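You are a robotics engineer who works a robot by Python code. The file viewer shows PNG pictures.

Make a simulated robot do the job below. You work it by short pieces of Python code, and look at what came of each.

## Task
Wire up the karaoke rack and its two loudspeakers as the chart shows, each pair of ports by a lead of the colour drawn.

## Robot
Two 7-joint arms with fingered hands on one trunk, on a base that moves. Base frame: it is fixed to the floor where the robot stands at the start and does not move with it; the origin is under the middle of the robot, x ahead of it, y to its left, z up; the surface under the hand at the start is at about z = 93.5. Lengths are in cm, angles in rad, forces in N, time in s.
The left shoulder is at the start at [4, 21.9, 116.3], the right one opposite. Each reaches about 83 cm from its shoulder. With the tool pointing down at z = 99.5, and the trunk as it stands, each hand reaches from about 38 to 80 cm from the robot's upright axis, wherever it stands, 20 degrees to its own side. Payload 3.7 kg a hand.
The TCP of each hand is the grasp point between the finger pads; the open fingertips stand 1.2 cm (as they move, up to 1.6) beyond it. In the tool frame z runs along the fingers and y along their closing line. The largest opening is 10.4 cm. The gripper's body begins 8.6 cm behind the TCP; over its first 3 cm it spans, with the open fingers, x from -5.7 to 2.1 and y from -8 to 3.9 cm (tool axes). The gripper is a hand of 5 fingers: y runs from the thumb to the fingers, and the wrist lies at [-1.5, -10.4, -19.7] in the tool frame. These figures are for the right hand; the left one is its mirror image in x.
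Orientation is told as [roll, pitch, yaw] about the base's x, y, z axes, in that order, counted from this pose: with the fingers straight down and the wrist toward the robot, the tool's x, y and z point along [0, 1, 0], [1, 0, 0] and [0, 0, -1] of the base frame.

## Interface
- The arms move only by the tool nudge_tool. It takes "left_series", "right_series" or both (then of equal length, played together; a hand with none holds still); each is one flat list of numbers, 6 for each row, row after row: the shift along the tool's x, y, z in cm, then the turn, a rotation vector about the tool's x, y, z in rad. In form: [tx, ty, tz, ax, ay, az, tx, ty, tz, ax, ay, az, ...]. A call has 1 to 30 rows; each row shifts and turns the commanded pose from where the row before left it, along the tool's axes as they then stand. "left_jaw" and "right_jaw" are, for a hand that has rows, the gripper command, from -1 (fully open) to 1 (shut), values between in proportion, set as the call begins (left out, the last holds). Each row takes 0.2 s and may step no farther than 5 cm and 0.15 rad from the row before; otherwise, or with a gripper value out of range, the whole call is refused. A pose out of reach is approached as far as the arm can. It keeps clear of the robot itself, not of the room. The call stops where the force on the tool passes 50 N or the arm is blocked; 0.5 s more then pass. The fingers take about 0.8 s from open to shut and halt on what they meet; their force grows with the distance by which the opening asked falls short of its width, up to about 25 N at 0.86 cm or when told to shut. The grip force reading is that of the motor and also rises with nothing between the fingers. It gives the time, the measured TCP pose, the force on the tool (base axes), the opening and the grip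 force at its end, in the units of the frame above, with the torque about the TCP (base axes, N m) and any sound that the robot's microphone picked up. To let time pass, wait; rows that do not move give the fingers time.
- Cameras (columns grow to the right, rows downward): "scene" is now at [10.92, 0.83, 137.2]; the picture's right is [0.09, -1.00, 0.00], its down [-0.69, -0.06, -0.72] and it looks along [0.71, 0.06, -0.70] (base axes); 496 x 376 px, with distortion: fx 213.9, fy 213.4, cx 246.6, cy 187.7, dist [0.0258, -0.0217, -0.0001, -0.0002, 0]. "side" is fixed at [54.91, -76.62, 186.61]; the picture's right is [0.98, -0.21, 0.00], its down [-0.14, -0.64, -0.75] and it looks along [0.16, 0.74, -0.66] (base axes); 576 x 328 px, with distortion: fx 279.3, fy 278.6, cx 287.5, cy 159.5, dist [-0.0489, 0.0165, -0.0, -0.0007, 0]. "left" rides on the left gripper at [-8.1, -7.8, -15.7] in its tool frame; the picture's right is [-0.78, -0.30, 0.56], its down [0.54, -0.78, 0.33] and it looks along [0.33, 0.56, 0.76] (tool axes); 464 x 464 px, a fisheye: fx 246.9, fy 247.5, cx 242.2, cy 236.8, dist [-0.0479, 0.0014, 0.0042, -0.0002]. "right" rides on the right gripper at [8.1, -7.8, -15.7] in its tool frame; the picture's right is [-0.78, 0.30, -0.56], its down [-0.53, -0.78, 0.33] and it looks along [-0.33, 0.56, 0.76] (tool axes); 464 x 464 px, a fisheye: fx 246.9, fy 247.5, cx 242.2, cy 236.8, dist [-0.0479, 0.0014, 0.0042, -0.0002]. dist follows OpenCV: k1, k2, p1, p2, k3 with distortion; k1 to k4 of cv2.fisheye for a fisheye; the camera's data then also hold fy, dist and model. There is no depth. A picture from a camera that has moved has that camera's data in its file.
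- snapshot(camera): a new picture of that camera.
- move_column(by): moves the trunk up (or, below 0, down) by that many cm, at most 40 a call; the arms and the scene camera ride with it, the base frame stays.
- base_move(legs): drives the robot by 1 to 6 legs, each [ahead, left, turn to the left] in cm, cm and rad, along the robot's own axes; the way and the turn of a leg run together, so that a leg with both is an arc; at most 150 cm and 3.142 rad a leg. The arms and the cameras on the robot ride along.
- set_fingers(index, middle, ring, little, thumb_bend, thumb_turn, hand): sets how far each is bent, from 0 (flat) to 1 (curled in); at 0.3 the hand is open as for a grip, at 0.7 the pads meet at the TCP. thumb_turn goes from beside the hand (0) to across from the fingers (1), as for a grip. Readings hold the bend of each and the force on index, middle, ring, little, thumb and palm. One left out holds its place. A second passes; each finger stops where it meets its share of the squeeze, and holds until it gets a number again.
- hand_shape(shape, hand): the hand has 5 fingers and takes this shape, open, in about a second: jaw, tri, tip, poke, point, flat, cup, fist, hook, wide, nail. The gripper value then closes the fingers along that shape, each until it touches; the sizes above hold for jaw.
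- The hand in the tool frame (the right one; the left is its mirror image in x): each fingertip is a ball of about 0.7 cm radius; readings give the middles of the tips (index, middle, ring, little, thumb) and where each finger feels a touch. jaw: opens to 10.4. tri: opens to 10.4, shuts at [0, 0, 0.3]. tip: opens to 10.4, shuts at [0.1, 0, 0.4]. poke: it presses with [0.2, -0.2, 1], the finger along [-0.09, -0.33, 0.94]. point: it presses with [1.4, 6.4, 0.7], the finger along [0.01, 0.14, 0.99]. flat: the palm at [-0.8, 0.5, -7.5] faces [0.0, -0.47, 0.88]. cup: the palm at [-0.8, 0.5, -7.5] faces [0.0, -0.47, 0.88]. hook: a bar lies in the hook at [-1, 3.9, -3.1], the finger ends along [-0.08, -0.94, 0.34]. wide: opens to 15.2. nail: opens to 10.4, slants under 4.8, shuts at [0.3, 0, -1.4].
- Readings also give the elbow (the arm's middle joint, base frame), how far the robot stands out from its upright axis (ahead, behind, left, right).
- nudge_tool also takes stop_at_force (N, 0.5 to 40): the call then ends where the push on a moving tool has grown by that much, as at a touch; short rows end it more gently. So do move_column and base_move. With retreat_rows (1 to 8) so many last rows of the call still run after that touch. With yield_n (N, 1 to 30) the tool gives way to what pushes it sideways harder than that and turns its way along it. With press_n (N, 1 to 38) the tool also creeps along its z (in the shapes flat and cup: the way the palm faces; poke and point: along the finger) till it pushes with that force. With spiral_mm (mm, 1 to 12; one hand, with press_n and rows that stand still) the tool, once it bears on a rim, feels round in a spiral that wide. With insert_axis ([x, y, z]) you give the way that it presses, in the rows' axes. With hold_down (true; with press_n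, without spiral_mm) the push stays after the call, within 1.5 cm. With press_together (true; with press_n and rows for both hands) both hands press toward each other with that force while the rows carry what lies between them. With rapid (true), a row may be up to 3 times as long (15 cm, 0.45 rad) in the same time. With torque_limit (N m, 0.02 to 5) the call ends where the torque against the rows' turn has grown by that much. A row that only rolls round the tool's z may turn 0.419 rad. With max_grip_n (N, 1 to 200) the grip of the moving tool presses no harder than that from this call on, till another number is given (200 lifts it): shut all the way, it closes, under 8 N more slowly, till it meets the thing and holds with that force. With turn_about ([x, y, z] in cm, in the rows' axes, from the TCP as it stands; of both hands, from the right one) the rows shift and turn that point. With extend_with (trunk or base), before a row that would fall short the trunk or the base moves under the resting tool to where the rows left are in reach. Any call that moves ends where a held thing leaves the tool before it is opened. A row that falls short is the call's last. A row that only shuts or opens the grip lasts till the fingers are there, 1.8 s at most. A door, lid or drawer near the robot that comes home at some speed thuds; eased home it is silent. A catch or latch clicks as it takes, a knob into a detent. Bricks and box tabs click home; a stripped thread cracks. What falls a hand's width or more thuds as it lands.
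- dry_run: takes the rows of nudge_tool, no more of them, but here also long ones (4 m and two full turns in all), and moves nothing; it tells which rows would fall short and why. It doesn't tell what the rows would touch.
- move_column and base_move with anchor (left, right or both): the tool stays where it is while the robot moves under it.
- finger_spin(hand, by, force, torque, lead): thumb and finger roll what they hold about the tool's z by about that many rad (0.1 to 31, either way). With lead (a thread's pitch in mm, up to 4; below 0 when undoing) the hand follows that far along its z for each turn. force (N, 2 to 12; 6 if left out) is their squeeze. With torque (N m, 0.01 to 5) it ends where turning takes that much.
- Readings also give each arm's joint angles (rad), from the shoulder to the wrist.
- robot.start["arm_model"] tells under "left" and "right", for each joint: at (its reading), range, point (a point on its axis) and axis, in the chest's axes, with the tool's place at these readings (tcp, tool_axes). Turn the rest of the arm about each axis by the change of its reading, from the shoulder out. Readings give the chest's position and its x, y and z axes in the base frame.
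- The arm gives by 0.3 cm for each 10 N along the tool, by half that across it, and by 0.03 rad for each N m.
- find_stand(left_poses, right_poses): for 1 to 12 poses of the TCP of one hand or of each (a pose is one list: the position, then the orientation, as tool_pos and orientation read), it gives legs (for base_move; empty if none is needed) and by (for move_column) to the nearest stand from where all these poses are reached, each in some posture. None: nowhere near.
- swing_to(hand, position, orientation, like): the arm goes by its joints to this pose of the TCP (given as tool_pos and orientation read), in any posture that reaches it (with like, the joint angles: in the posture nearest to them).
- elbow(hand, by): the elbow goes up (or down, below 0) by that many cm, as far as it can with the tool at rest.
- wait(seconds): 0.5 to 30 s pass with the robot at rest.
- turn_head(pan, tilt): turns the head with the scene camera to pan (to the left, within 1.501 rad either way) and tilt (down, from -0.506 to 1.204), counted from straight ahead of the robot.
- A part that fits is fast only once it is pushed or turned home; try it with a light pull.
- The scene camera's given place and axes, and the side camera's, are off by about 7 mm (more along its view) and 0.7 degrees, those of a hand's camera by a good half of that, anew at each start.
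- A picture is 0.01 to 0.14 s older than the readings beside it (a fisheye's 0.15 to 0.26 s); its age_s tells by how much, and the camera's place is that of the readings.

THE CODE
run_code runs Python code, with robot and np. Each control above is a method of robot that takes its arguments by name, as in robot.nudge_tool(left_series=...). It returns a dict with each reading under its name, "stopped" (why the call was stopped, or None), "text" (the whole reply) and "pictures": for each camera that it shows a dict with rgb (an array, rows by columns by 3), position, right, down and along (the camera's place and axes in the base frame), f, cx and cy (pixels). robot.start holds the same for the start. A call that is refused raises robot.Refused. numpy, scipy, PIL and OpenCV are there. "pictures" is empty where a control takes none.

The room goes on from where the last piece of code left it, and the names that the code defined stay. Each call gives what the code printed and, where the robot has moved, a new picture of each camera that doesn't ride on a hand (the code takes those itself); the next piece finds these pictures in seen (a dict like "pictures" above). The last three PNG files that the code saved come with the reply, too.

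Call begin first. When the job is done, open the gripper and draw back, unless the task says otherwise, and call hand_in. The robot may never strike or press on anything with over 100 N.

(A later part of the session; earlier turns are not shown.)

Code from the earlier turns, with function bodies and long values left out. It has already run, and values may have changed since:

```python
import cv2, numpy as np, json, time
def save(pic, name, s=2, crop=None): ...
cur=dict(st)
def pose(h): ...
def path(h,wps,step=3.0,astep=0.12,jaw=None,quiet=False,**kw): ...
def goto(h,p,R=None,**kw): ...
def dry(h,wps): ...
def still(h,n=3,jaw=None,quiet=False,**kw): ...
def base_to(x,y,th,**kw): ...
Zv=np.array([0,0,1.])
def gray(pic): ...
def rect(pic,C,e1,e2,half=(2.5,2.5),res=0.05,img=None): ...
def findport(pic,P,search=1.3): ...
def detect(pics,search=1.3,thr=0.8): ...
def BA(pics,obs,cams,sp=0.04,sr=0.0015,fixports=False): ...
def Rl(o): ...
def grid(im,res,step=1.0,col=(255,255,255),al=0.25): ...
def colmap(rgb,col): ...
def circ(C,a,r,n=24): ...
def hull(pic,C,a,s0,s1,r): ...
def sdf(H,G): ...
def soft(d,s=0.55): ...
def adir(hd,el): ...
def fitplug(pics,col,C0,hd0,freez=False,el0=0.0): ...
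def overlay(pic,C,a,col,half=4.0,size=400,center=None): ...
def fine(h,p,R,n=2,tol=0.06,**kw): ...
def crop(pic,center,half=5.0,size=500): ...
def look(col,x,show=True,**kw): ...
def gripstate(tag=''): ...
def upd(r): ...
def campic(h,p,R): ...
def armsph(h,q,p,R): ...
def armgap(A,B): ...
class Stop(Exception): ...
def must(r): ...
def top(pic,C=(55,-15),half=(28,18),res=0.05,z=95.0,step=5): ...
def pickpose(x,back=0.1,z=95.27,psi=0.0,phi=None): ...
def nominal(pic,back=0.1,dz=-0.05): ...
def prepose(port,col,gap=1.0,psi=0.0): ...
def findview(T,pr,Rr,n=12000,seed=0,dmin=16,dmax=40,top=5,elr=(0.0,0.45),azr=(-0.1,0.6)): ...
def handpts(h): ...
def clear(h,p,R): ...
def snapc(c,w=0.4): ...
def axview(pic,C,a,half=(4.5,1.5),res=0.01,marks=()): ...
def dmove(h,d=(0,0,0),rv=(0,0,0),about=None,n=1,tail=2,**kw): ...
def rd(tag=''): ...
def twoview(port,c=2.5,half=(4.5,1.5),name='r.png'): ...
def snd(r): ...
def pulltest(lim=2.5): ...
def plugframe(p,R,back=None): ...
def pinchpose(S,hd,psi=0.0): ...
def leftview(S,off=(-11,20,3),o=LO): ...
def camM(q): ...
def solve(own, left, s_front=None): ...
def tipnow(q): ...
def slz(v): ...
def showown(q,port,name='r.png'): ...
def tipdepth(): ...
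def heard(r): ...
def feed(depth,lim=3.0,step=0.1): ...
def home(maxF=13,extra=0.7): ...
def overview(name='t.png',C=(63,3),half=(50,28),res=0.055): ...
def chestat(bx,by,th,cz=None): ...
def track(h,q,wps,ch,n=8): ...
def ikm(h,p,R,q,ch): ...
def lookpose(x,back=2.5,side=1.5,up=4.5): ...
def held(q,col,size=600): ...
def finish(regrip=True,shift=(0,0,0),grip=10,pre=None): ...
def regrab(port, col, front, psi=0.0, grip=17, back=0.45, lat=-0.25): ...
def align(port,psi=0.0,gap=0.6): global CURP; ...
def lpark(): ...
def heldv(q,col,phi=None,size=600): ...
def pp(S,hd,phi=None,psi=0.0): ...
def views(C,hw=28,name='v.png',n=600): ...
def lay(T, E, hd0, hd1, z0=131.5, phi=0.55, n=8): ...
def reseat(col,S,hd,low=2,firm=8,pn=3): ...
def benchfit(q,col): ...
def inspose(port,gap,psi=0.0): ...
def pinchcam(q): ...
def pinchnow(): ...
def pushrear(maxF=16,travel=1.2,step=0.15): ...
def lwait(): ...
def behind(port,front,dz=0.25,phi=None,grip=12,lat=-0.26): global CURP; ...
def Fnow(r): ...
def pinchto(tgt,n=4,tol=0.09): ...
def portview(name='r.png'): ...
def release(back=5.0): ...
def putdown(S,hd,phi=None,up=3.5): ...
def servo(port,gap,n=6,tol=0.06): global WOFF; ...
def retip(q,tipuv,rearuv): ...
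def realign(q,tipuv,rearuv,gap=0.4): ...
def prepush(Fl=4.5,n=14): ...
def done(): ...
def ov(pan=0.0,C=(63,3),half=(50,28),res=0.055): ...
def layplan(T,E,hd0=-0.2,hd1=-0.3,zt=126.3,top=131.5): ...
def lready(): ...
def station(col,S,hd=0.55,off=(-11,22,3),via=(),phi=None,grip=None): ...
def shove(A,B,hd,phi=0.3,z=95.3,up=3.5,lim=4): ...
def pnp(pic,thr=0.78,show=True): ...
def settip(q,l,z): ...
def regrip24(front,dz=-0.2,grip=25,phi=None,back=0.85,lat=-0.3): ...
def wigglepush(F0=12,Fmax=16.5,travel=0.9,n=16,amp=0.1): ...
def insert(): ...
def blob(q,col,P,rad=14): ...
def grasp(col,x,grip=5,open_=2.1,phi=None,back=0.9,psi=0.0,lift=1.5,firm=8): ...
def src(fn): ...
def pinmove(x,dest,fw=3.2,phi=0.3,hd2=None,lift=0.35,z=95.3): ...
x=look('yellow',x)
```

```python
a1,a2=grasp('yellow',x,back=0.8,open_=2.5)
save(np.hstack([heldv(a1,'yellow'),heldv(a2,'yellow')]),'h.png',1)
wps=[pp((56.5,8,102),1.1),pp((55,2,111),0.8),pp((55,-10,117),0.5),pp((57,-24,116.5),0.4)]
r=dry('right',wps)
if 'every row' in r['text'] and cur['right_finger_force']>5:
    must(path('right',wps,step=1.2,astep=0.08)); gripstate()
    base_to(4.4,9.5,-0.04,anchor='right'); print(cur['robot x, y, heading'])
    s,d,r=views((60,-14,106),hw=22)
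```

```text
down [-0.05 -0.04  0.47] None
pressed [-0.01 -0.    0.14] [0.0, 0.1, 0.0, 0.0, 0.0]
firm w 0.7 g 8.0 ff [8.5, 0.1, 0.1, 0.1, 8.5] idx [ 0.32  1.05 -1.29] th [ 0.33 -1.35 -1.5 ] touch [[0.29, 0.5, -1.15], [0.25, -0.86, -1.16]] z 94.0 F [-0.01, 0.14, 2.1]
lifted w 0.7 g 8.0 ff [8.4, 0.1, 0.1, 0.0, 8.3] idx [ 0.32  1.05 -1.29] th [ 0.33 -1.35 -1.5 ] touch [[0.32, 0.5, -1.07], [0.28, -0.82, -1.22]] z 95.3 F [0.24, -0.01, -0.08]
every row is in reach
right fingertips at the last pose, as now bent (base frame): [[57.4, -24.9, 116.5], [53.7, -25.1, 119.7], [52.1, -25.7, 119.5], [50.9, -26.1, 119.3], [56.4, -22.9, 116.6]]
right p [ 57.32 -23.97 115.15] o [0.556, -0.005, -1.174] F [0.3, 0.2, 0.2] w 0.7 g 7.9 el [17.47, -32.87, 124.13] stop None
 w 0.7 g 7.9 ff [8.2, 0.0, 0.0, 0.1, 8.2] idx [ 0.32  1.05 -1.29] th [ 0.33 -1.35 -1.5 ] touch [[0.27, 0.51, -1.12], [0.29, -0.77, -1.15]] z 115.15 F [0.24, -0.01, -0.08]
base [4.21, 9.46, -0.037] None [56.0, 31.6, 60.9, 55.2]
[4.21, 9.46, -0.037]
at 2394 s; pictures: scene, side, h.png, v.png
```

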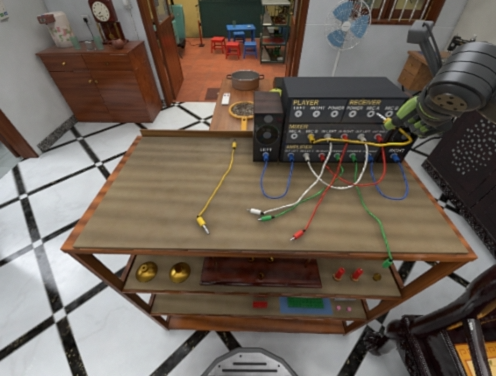

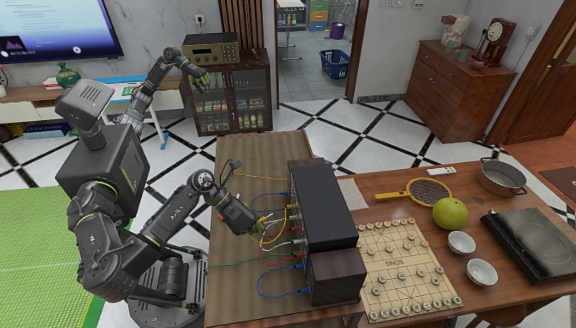

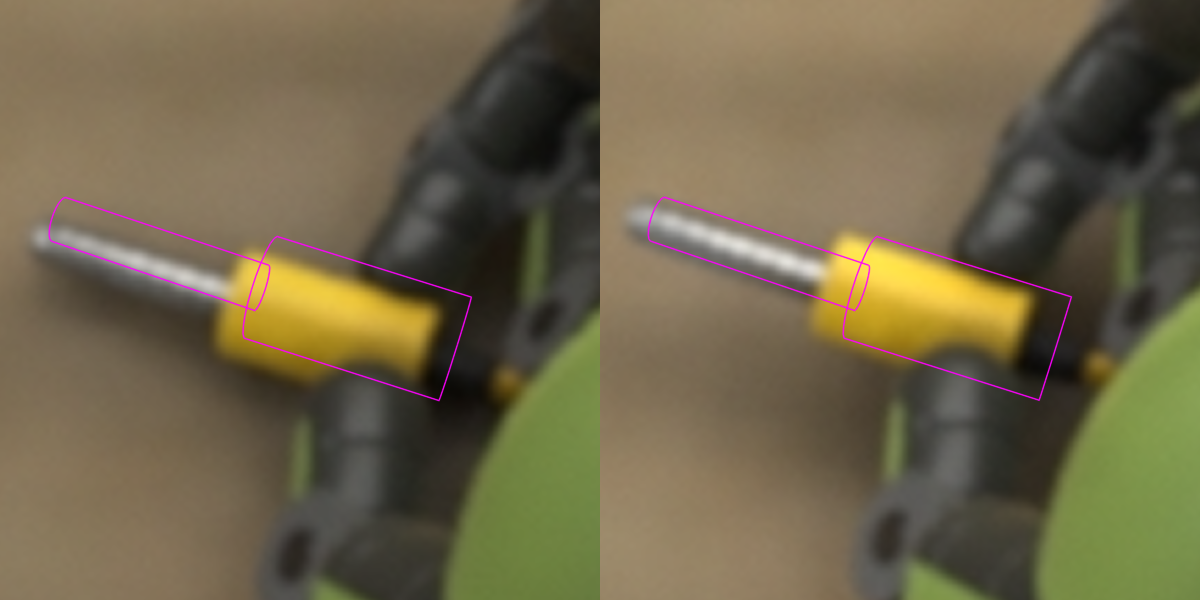

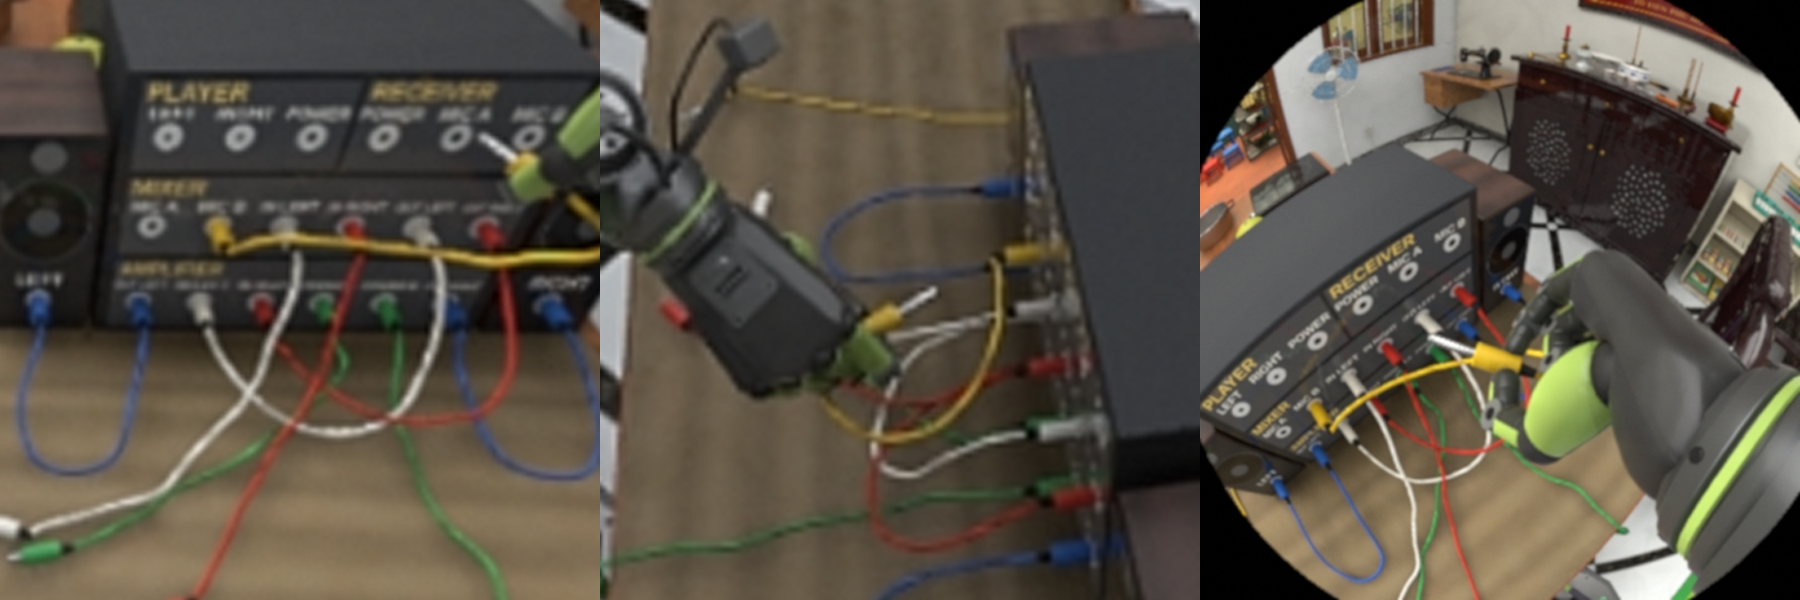

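```python
lready(); station('yellow',(58,-25,116),hd=0.4)
```

```text
dist 25.3 M [[0.9, -0.43], [-0.12, 0.99]]
station w 0.7 g 8.3 ff [8.3, 0.0, 0.0, 0.0, 8.1] idx [ 0.32  1.05 -1.29] th [ 0.33 -1.35 -1.5 ] touch [[0.36, 0.57, -1.06], [0.2, -0.78, -1.26]] z 114.53 F [-0.4, 0.07, 0.02]
at 2404 s; pictures: scene, side, insp.png
```

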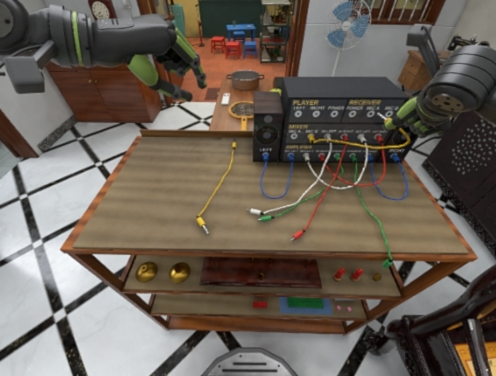

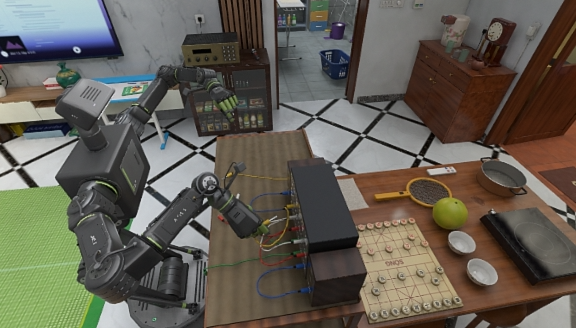

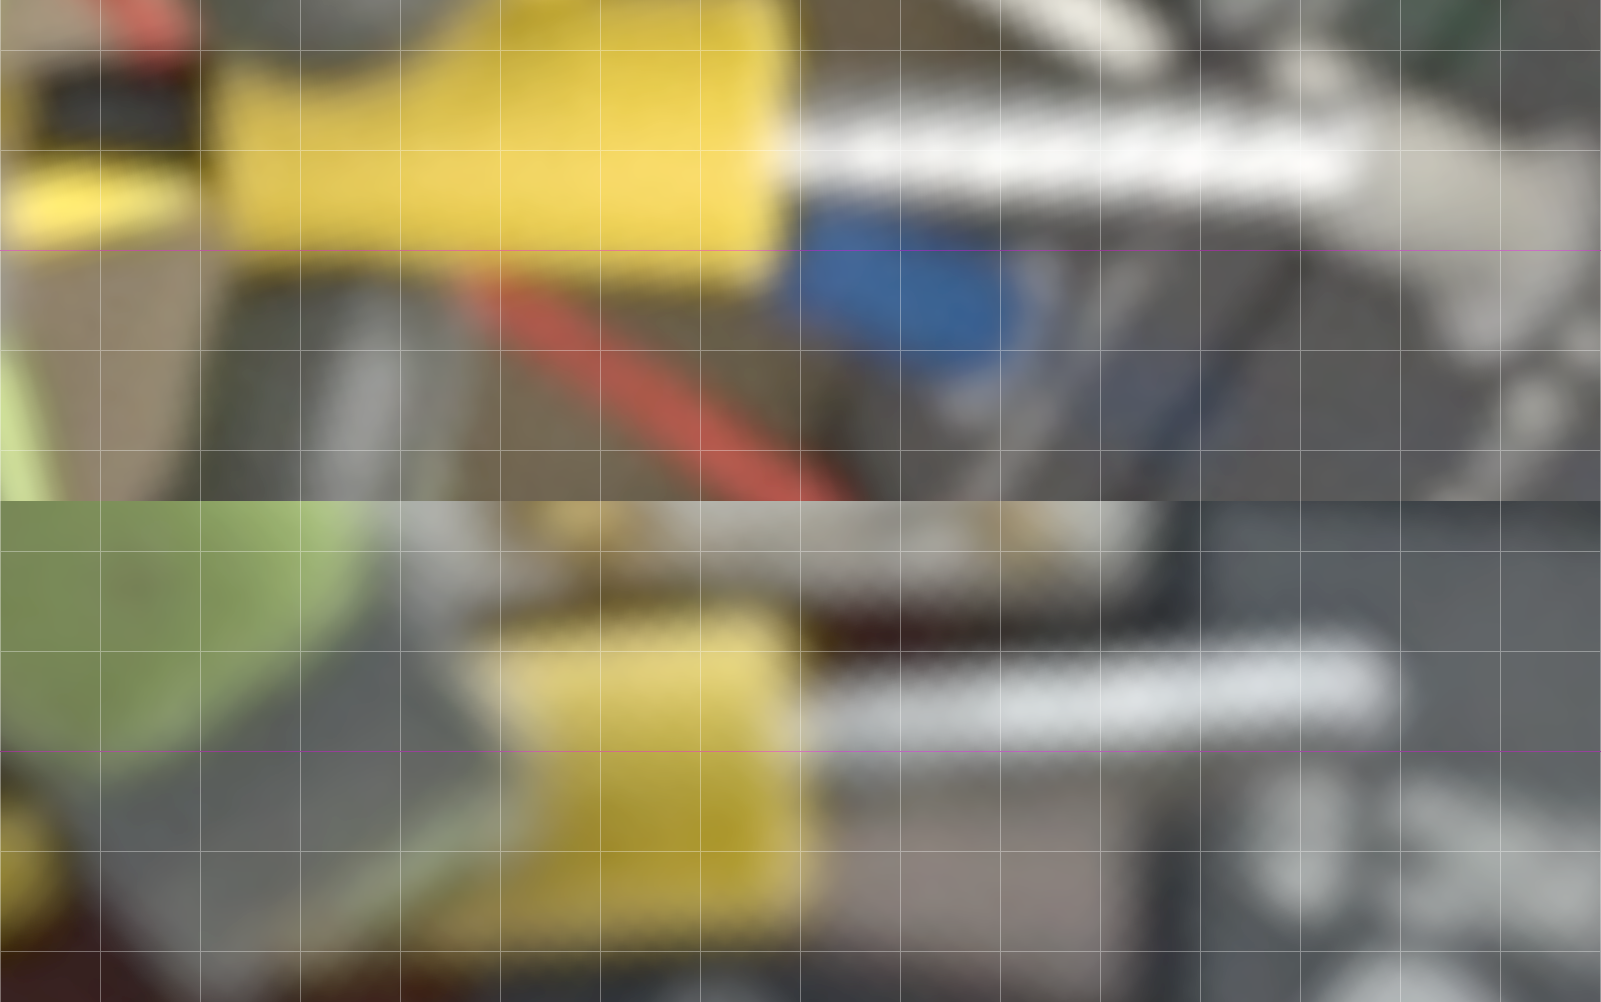

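```python
solve([(505,130),(1365,158)],[(520,787),(1395,711)])
q,e=align('T6',gap=0.5)
```

```text
in hand: centre [ 0.01  0.61 -0.11] dir [0.996, 0.003, 0.088] tip [4.34 0.62 0.27]
clear (1.0, 17.3)
 tip [-1.1  -0.36 -0.19] by readings [-0.83 -0.    0.01] dir [0.003, -0.004] 4
 tip [-0.53 -0.02 -0.05] by readings [-0.4   0.27  0.13] dir [0.002, -0.005] 4
 w 0.7 g 8.0 ff [8.2, 0.0, 0.1, 0.0, 8.1] idx [ 0.32  1.05 -1.29] th [ 0.33 -1.35 -1.5 ] touch [[0.24, 0.45, -1.04], [0.34, -0.78, -1.2]] z 111.18 F [0.25, -0.43, 0.13]
at 2409 s; pictures: scene, side, al.png
```

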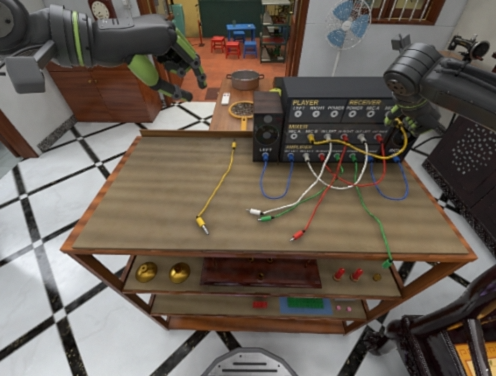

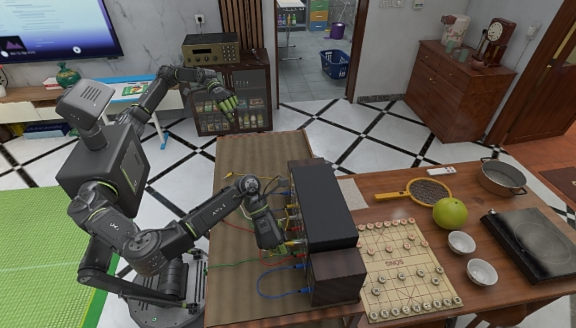

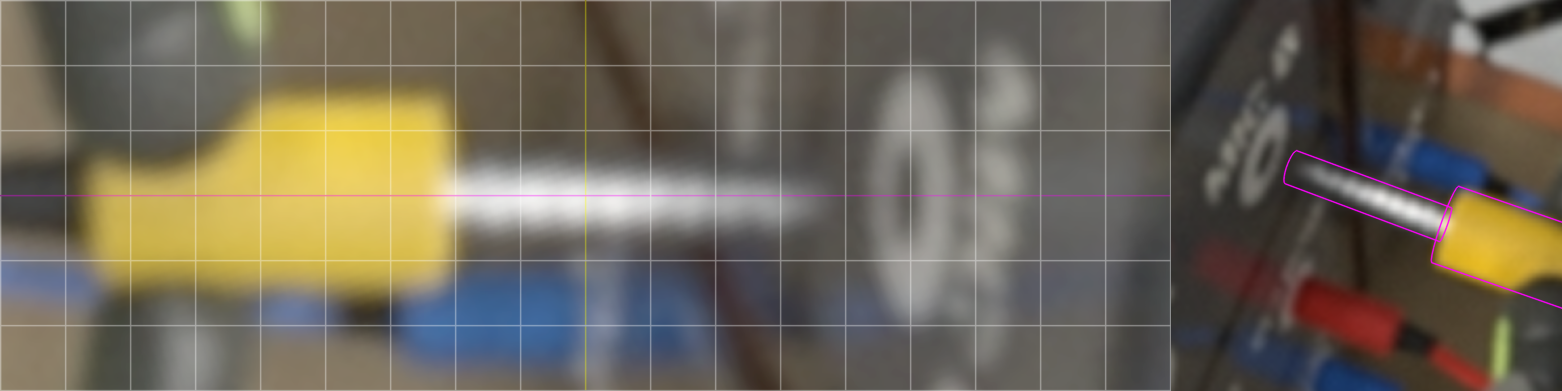

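```python
ok=insert(); print(ok)
```

```text
feed [1.21 0.11 0.08] F [ 0.08  0.06 -0.51] stopped
  pre [1.64 0.17 0.1 ] F [-1.07 -0.62 -0.15] g 10.0
  pre [1.77 0.06 0.08] F [-1.77 -0.06 -0.37] g 9.9
  pre [2.09 0.09 0.1 ] F [-2.59  0.41 -0.09] g 21.8
  pre [ 1.99  0.14 -0.  ] F [-3.49  0.76 -0.17] g 22.5
  pre [2.27 0.1  0.01] F [-7.91  1.2  -0.91] g 22.0
  pinch [-2.95 -0.37  0.14] readings [-2.4  -0.36  0.11]
  pinch [-3.16 -0.28 -0.07] readings [-2.53 -0.24 -0.1 ]
  pinch [-2.91 -0.34 -0.08] readings [-2.32 -0.36 -0.07]
regrip w 0.65 g 25.4 ff [21.2, 0.0, 0.0, 0.0, 22.3] idx [ 0.35  0.99 -1.4 ] th [ 0.2  -1.25 -1.53] touch [[0.49, 0.49, -1.1], [0.49, -0.82, -1.21]] z 110.92 F [-0.03, 0.81, 0.18]
   [0.22 0.   0.  ] t 0.04 F [-5.82  1.85 -0.03]
   [0.22 0.12 0.  ] t 0.08 F [-9.58  0.11 -0.08]
   [ 0.18 -0.    0.  ] t 0.15 F [-11.61   0.77  -0.09]
   [ 0.1 -0.   0. ] t 0.48 F [-9.31 -0.05 -0.05]
   [ 0.19 -0.    0.  ] t 0.55 F [-9.26 -0.15 -0.04]
   [0.19 0.   0.  ] t 0.96 F [-9.21  0.18  0.14]
   SOUND ['heard: snap']
   [ 0.19 -0.    0.  ] t 1.08 F [-8.94 -0.19 -0.02]
pull s,l,z [-0.84 -0.2  -1.2 ] rot [-0.001, -0.047, 0.0] F [3.88, -0.98, 0.45] None
open w 1.92 g 0.1 ff [0.0, 0.0, 0.0, 0.0, 0.0] idx [ 0.36  1.7  -1.33] th [ 0.34 -1.76 -1.58] touch [] z 111.06 F [0.83, -0.38, -0.17]
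pinch [-7.88 -0.22  2.9 ] [-7.08 -0.19  2.9 ] (3, array([-0.74,  0.  ]), np.float64(0.17))
True
at 2447 s; pictures: scene, side, r.png
```

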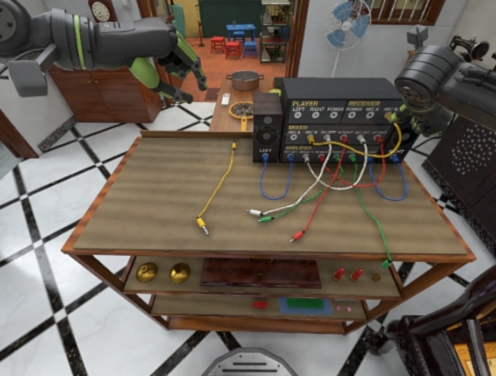

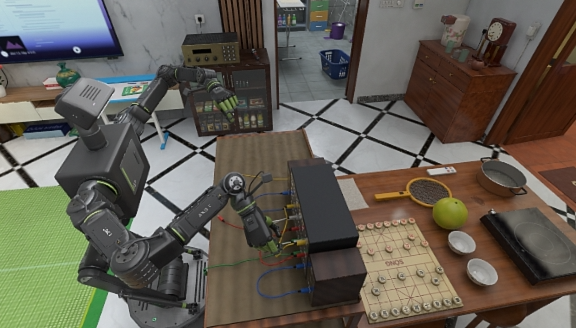

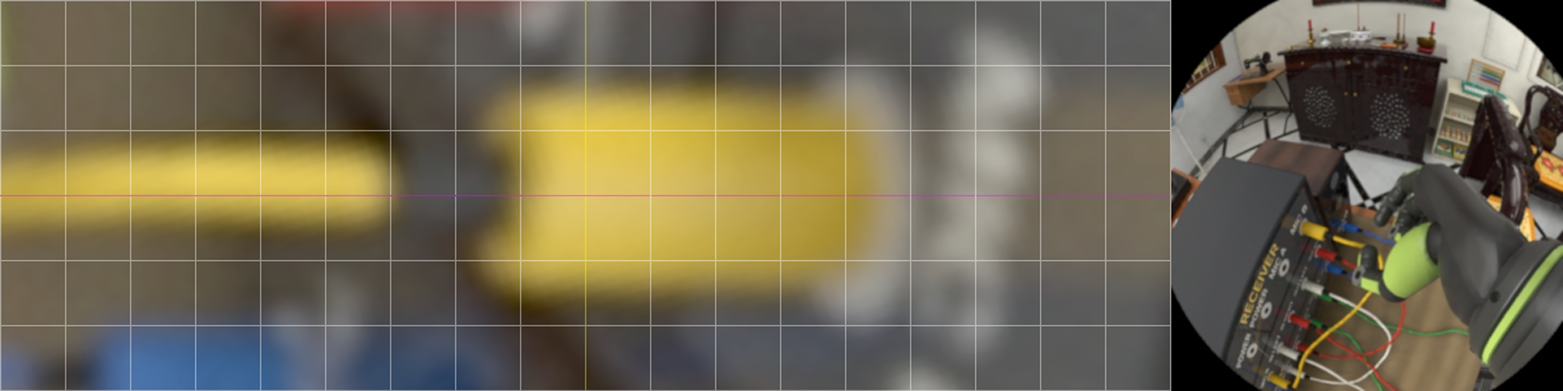

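```python
lpark()
must(path('right',[pp((57,-30,119),0.2),pp((52,-10,120),0.8)],step=2.5,quiet=True))
base_to(0,25,-0.04); print(cur['robot x, y, heading'])
q=ov(0.0,C=(58,18),half=(26,22),res=0.045)
```

```text
base [-0.25, 25.42, -0.04] None [52.7, 31.6, 61.0, 52.2]
[-0.25, 25.42, -0.04]
at 2457 s; pictures: scene, side, t.png
```

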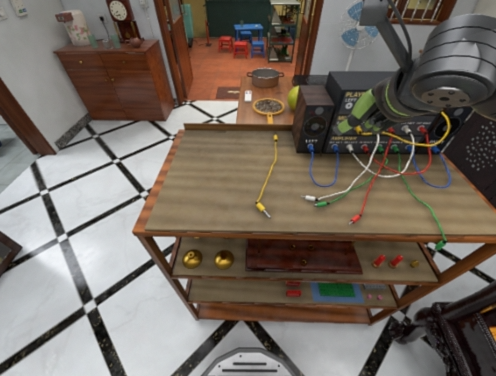

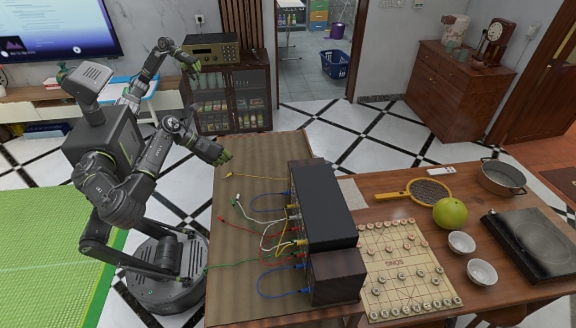

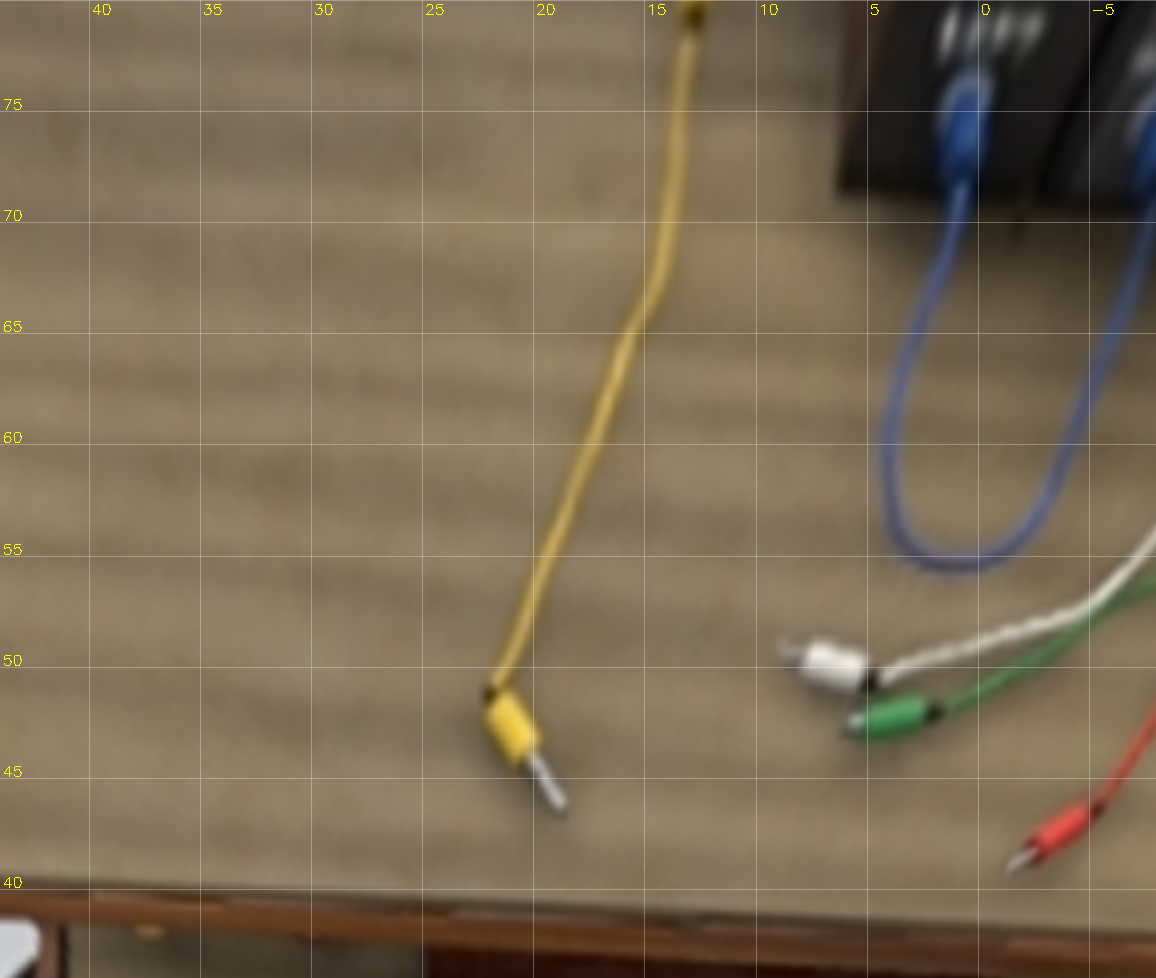

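```python
must(goto('right',*pp((47,16,106),1.2,0.3),step=2.5,quiet=True))
shove((45.8,16.9),[(44.2,20),(43.9,23.0),(45.0,26.0),(47.0,28.0)],1.2,phi=0.25)
must(goto('right',*pp((48,8,114),1.2),step=2.5,quiet=True))
q=ov(0.0,C=(58,18),half=(26,22),res=0.045)
```

```text
shove z 95.44 None
at 2476 s; pictures: scene, side, t.png
```

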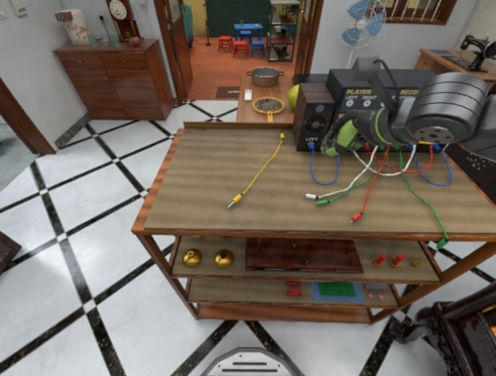

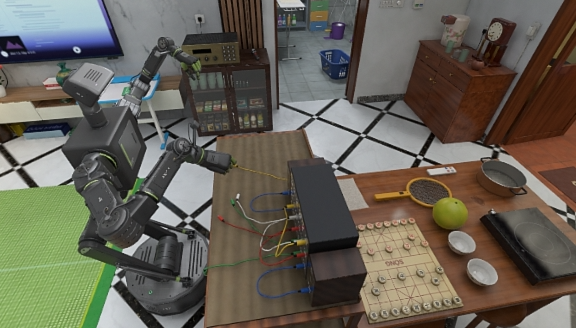

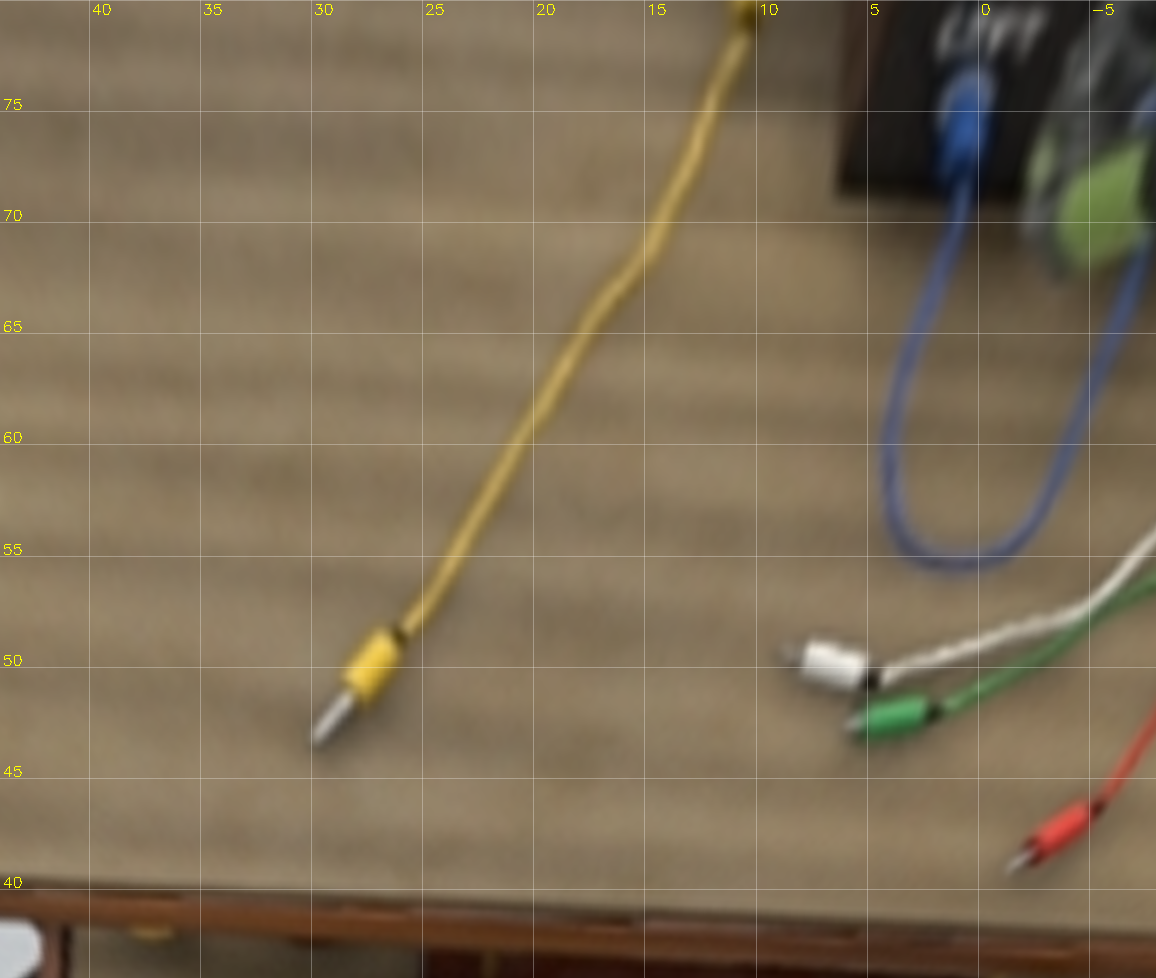

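```python
x=np.array([50,27.3,95.2,2.5,0]); p,R=lookpose(x)
r=dry('right',[pp((51,18,110),1.9),(p+Zv*4,R),(p,R),pickpose(x,back=0.8)])
if 'every row' in r['text']:
    must(path('right',[pp((51,18,110),1.9),(p+Zv*4,R)],step=2.5,quiet=True)); x=look('yellow',x)
    a1,a2=grasp('yellow',x,back=0.8,open_=2.5)
    save(np.hstack([heldv(a1,'yellow'),heldv(a2,'yellow')]),'h.png',1)
```

```text
every row is in reach
right fingertips at the last pose, as now bent (base frame): [[50.7, 27.2, 95.5], [53.1, 24.7, 98.7], [54.4, 23.5, 98.3], [55.3, 22.6, 98.1], [50.2, 26.2, 95.5]]
plug [50.08 27.25 95.25  2.48  0.  ] 0.126
down [0.05 0.01 0.29] None
pressed [-0.09 -0.17 -0.13] [2.3, 0.0, 0.0, 0.1, 0.1]
firm w 0.87 g 8.1 ff [8.0, 0.0, 0.1, 0.0, 6.6] idx [ 0.38  0.98 -1.41] th [ 0.3  -1.31 -1.5 ] touch [[0.22, 0.68, -1.2], [0.34, -0.81, -1.4]] z 93.84 F [0.2, 0.37, 2.36]
lifted w 0.79 g 3.6 ff [4.1, 0.0, 0.1, 0.0, 4.2] idx [ 0.36  1.14 -1.35] th [ 0.29 -1.37 -1.49] touch [[0.3, 0.61, -1.34], [0.18, -0.87, -1.36]] z 95.11 F [-0.46, 0.08, -0.17]
18 w 0.8 g 7.8 ff [7.2, 0.0, 0.1, 0.0, 7.3] idx [ 0.32  0.94 -1.4 ] th [ 0.34 -1.24 -1.52] touch [[0.28, 0.65, -1.32], [0.17, -0.78, -1.39]] z 95.1 F [-0.41, -0.1, 0.18]
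at 2493 s; pictures: scene, side, look.png, h.png
```

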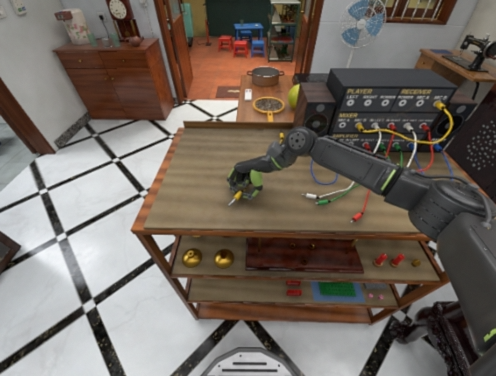

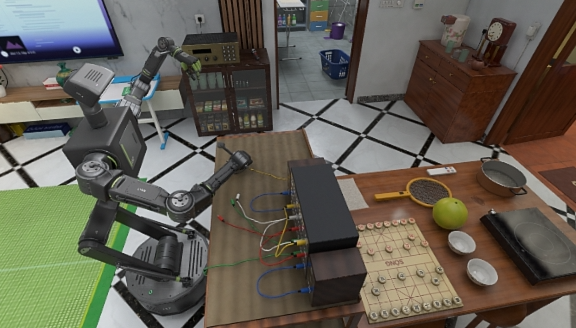

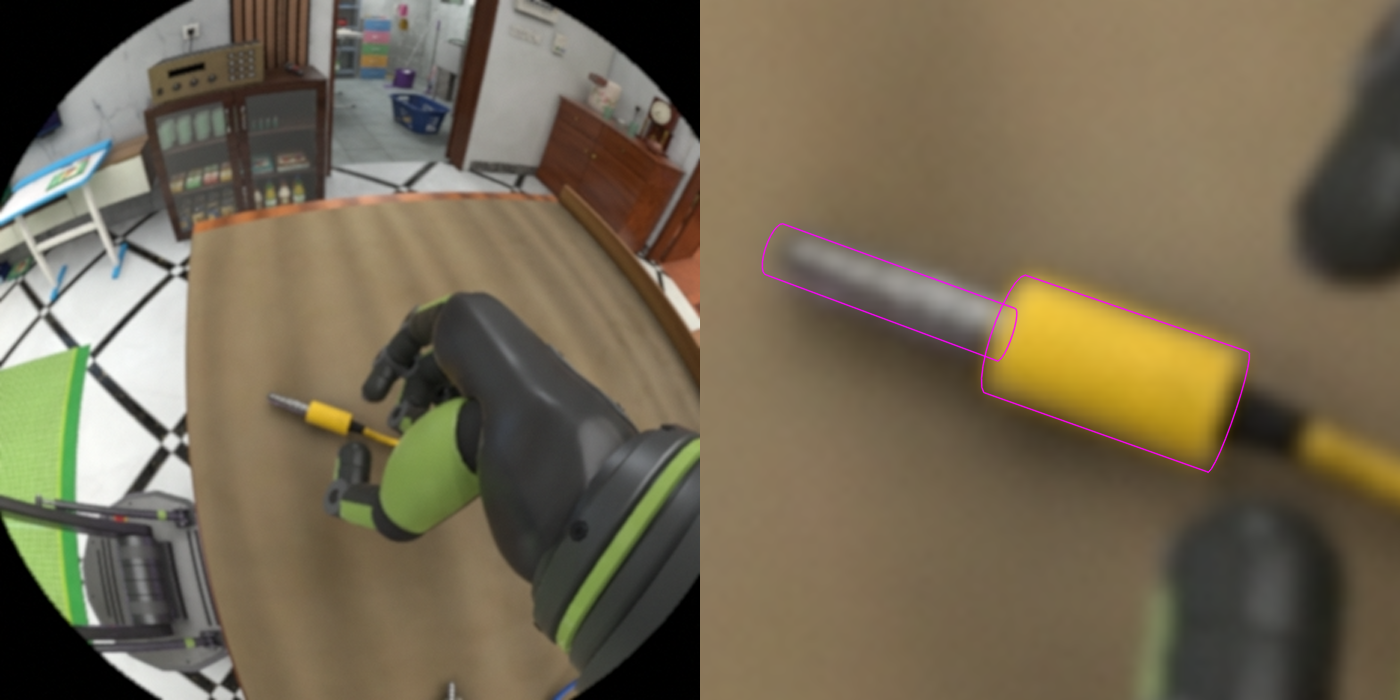

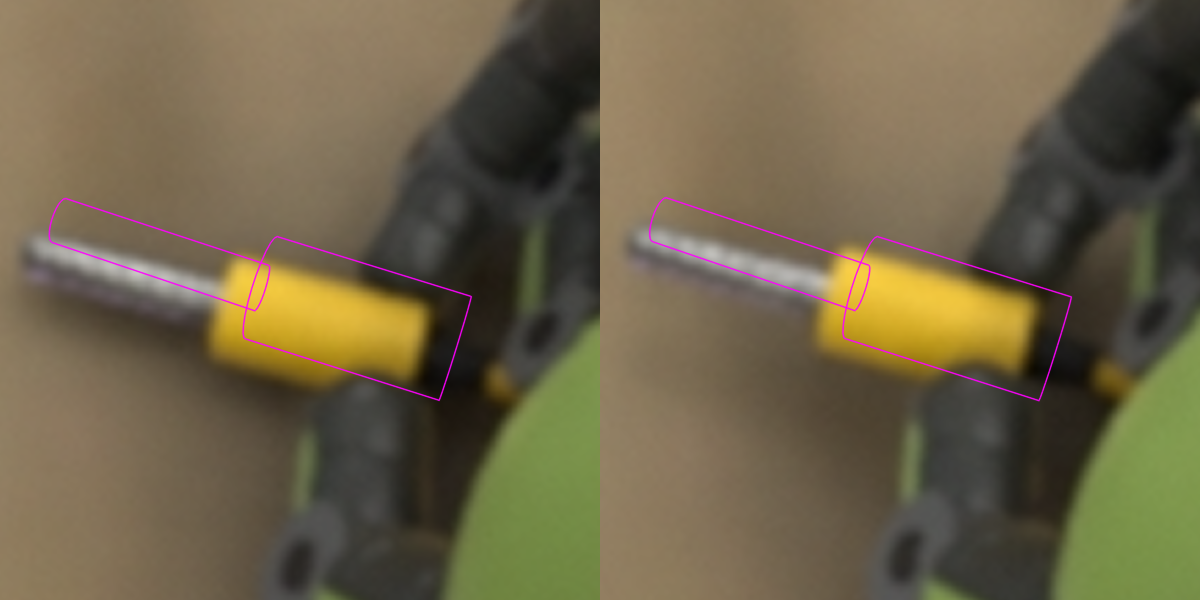

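```python
wps=[pp((50,28.5,106),2.4),pp((52,28,116),2.0),pp((57,25,126),1.3),pp((62,21,133.5),0.6)]
r=dry('right',wps)
if 'every row' in r['text']:
    must(path('right',wps,step=1.0,astep=0.06)); gripstate()
    base_to(4.4,25,-0.04,anchor='right'); print(cur['robot x, y, heading'])
    upd(robot.turn_head(pan=-0.1,tilt=0.7)); upd(robot.wait(seconds=2.0))
    s,d,r=views((60,19,108),hw=28)
```

```text
every row is in reach
right fingertips at the last pose, as now bent (base frame): [[62.7, 20.1, 133.6], [59.3, 19.2, 136.7], [57.8, 18.3, 136.5], [56.6, 17.8, 136.3], [61.4, 21.9, 133.7]]
right p [ 62.59  21.27 132.17] o [0.55, 0.002, -0.968] F [0.0, 0.3, -0.4] w 0.79 g 8.2 el [29.26, 1.87, 138.12] stop None
 w 0.79 g 8.2 ff [7.1, 0.0, 0.1, 0.0, 7.1] idx [ 0.32  0.94 -1.4 ] th [ 0.34 -1.24 -1.52] touch [[0.31, 0.6, -1.31], [0.16, -0.76, -1.41]] z 132.17 F [-0.41, -0.1, 0.18]
base [4.39, 24.84, -0.033] None [60.8, 31.9, 60.8, 31.3]
[4.39, 24.84, -0.033]
at 2509 s; pictures: scene, side, v.png
```

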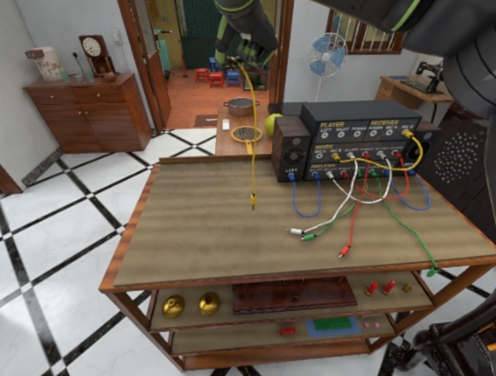

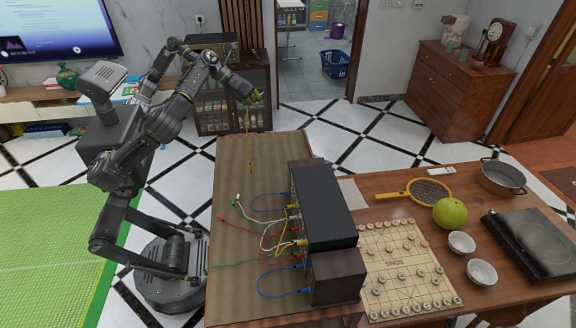

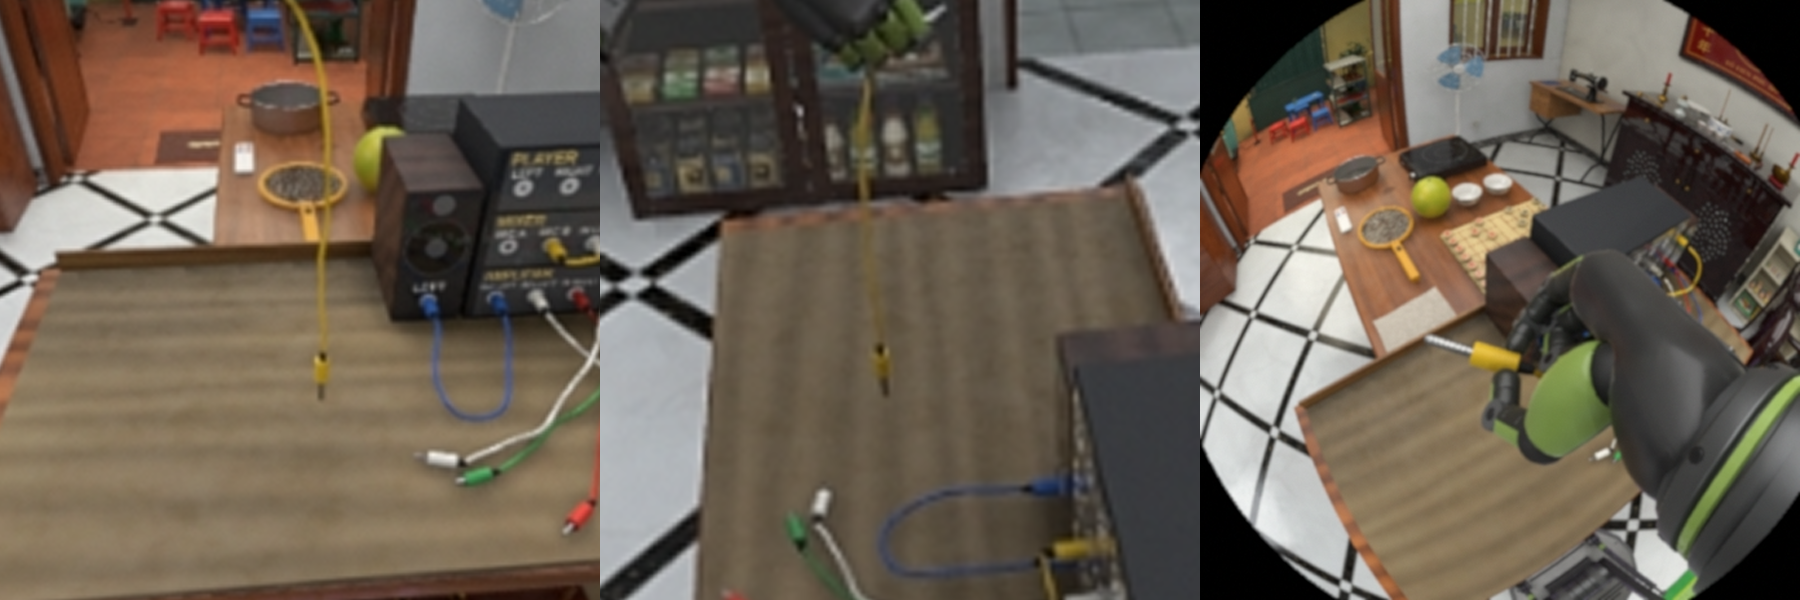

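```python
wps=[pp((65,21,132.5),0.3),pp((65,21,129.5),0.2),pp((65,20,128.3),0.15)]+lay((65,20),(60,-8,110.5),0.15,0.1,z0=127.8)
r=dry('right',wps)
if 'every row' in r['text']:
    must(path('right',wps[:3],step=0.4,astep=0.04)); 
    must(path('right',wps[3:],step=0.9,astep=0.08)); gripstate()
    base_to(4.4,19,-0.04,anchor='right'); print(cur['robot x, y, heading'])
    s,d,r=views((58,4,102),hw=24)
    lready(); station('yellow',(60,-8,110),hd=0.4)
```

```text
every row is in reach
right fingertips at the last pose, as now bent (base frame): [[60.1, -9.2, 110.5], [56.7, -8.3, 113.6], [54.9, -8.3, 113.3], [53.6, -8.2, 113.1], [59.8, -6.9, 110.6]]
right p [ 65.38  19.92 126.93] o [0.549, -0.004, -1.423] F [0.2, 0.2, 0.1] w 0.77 g 8.3 el [34.43, 5.74, 136.76] stop None
right p [ 60.53  -7.87 109.  ] o [0.549, 0.007, -1.466] F [0.1, -0.1, -0.6] w 0.69 g 8.1 el [27.77, -20.37, 128.43] stop None
 w 0.69 g 8.1 ff [7.3, 0.0, 0.0, 0.1, 7.3] idx [ 0.25  0.97 -1.34] th [ 0.16 -1.27 -1.57] touch [[0.25, 0.43, -1.27], [0.25, -0.73, -1.43]] z 109.0 F [-0.1, -0.23, -0.23]
base [4.48, 19.03, -0.047] None [58.2, 31.8, 60.9, 47.3]
[4.48, 19.03, -0.047]
dist 25.1 M [[0.9, -0.44], [-0.12, 0.99]]
station w 0.71 g 8.7 ff [8.4, 0.1, 0.1, 0.0, 8.3] idx [ 0.25  0.97 -1.34] th [ 0.29 -1.34 -1.5 ] touch [[0.32, 0.53, -1.31], [0.24, -0.77, -1.43]] z 108.67 F [0.25, -0.11, -0.19]
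at 2535 s; pictures: scene, side, v.png, insp.png
```

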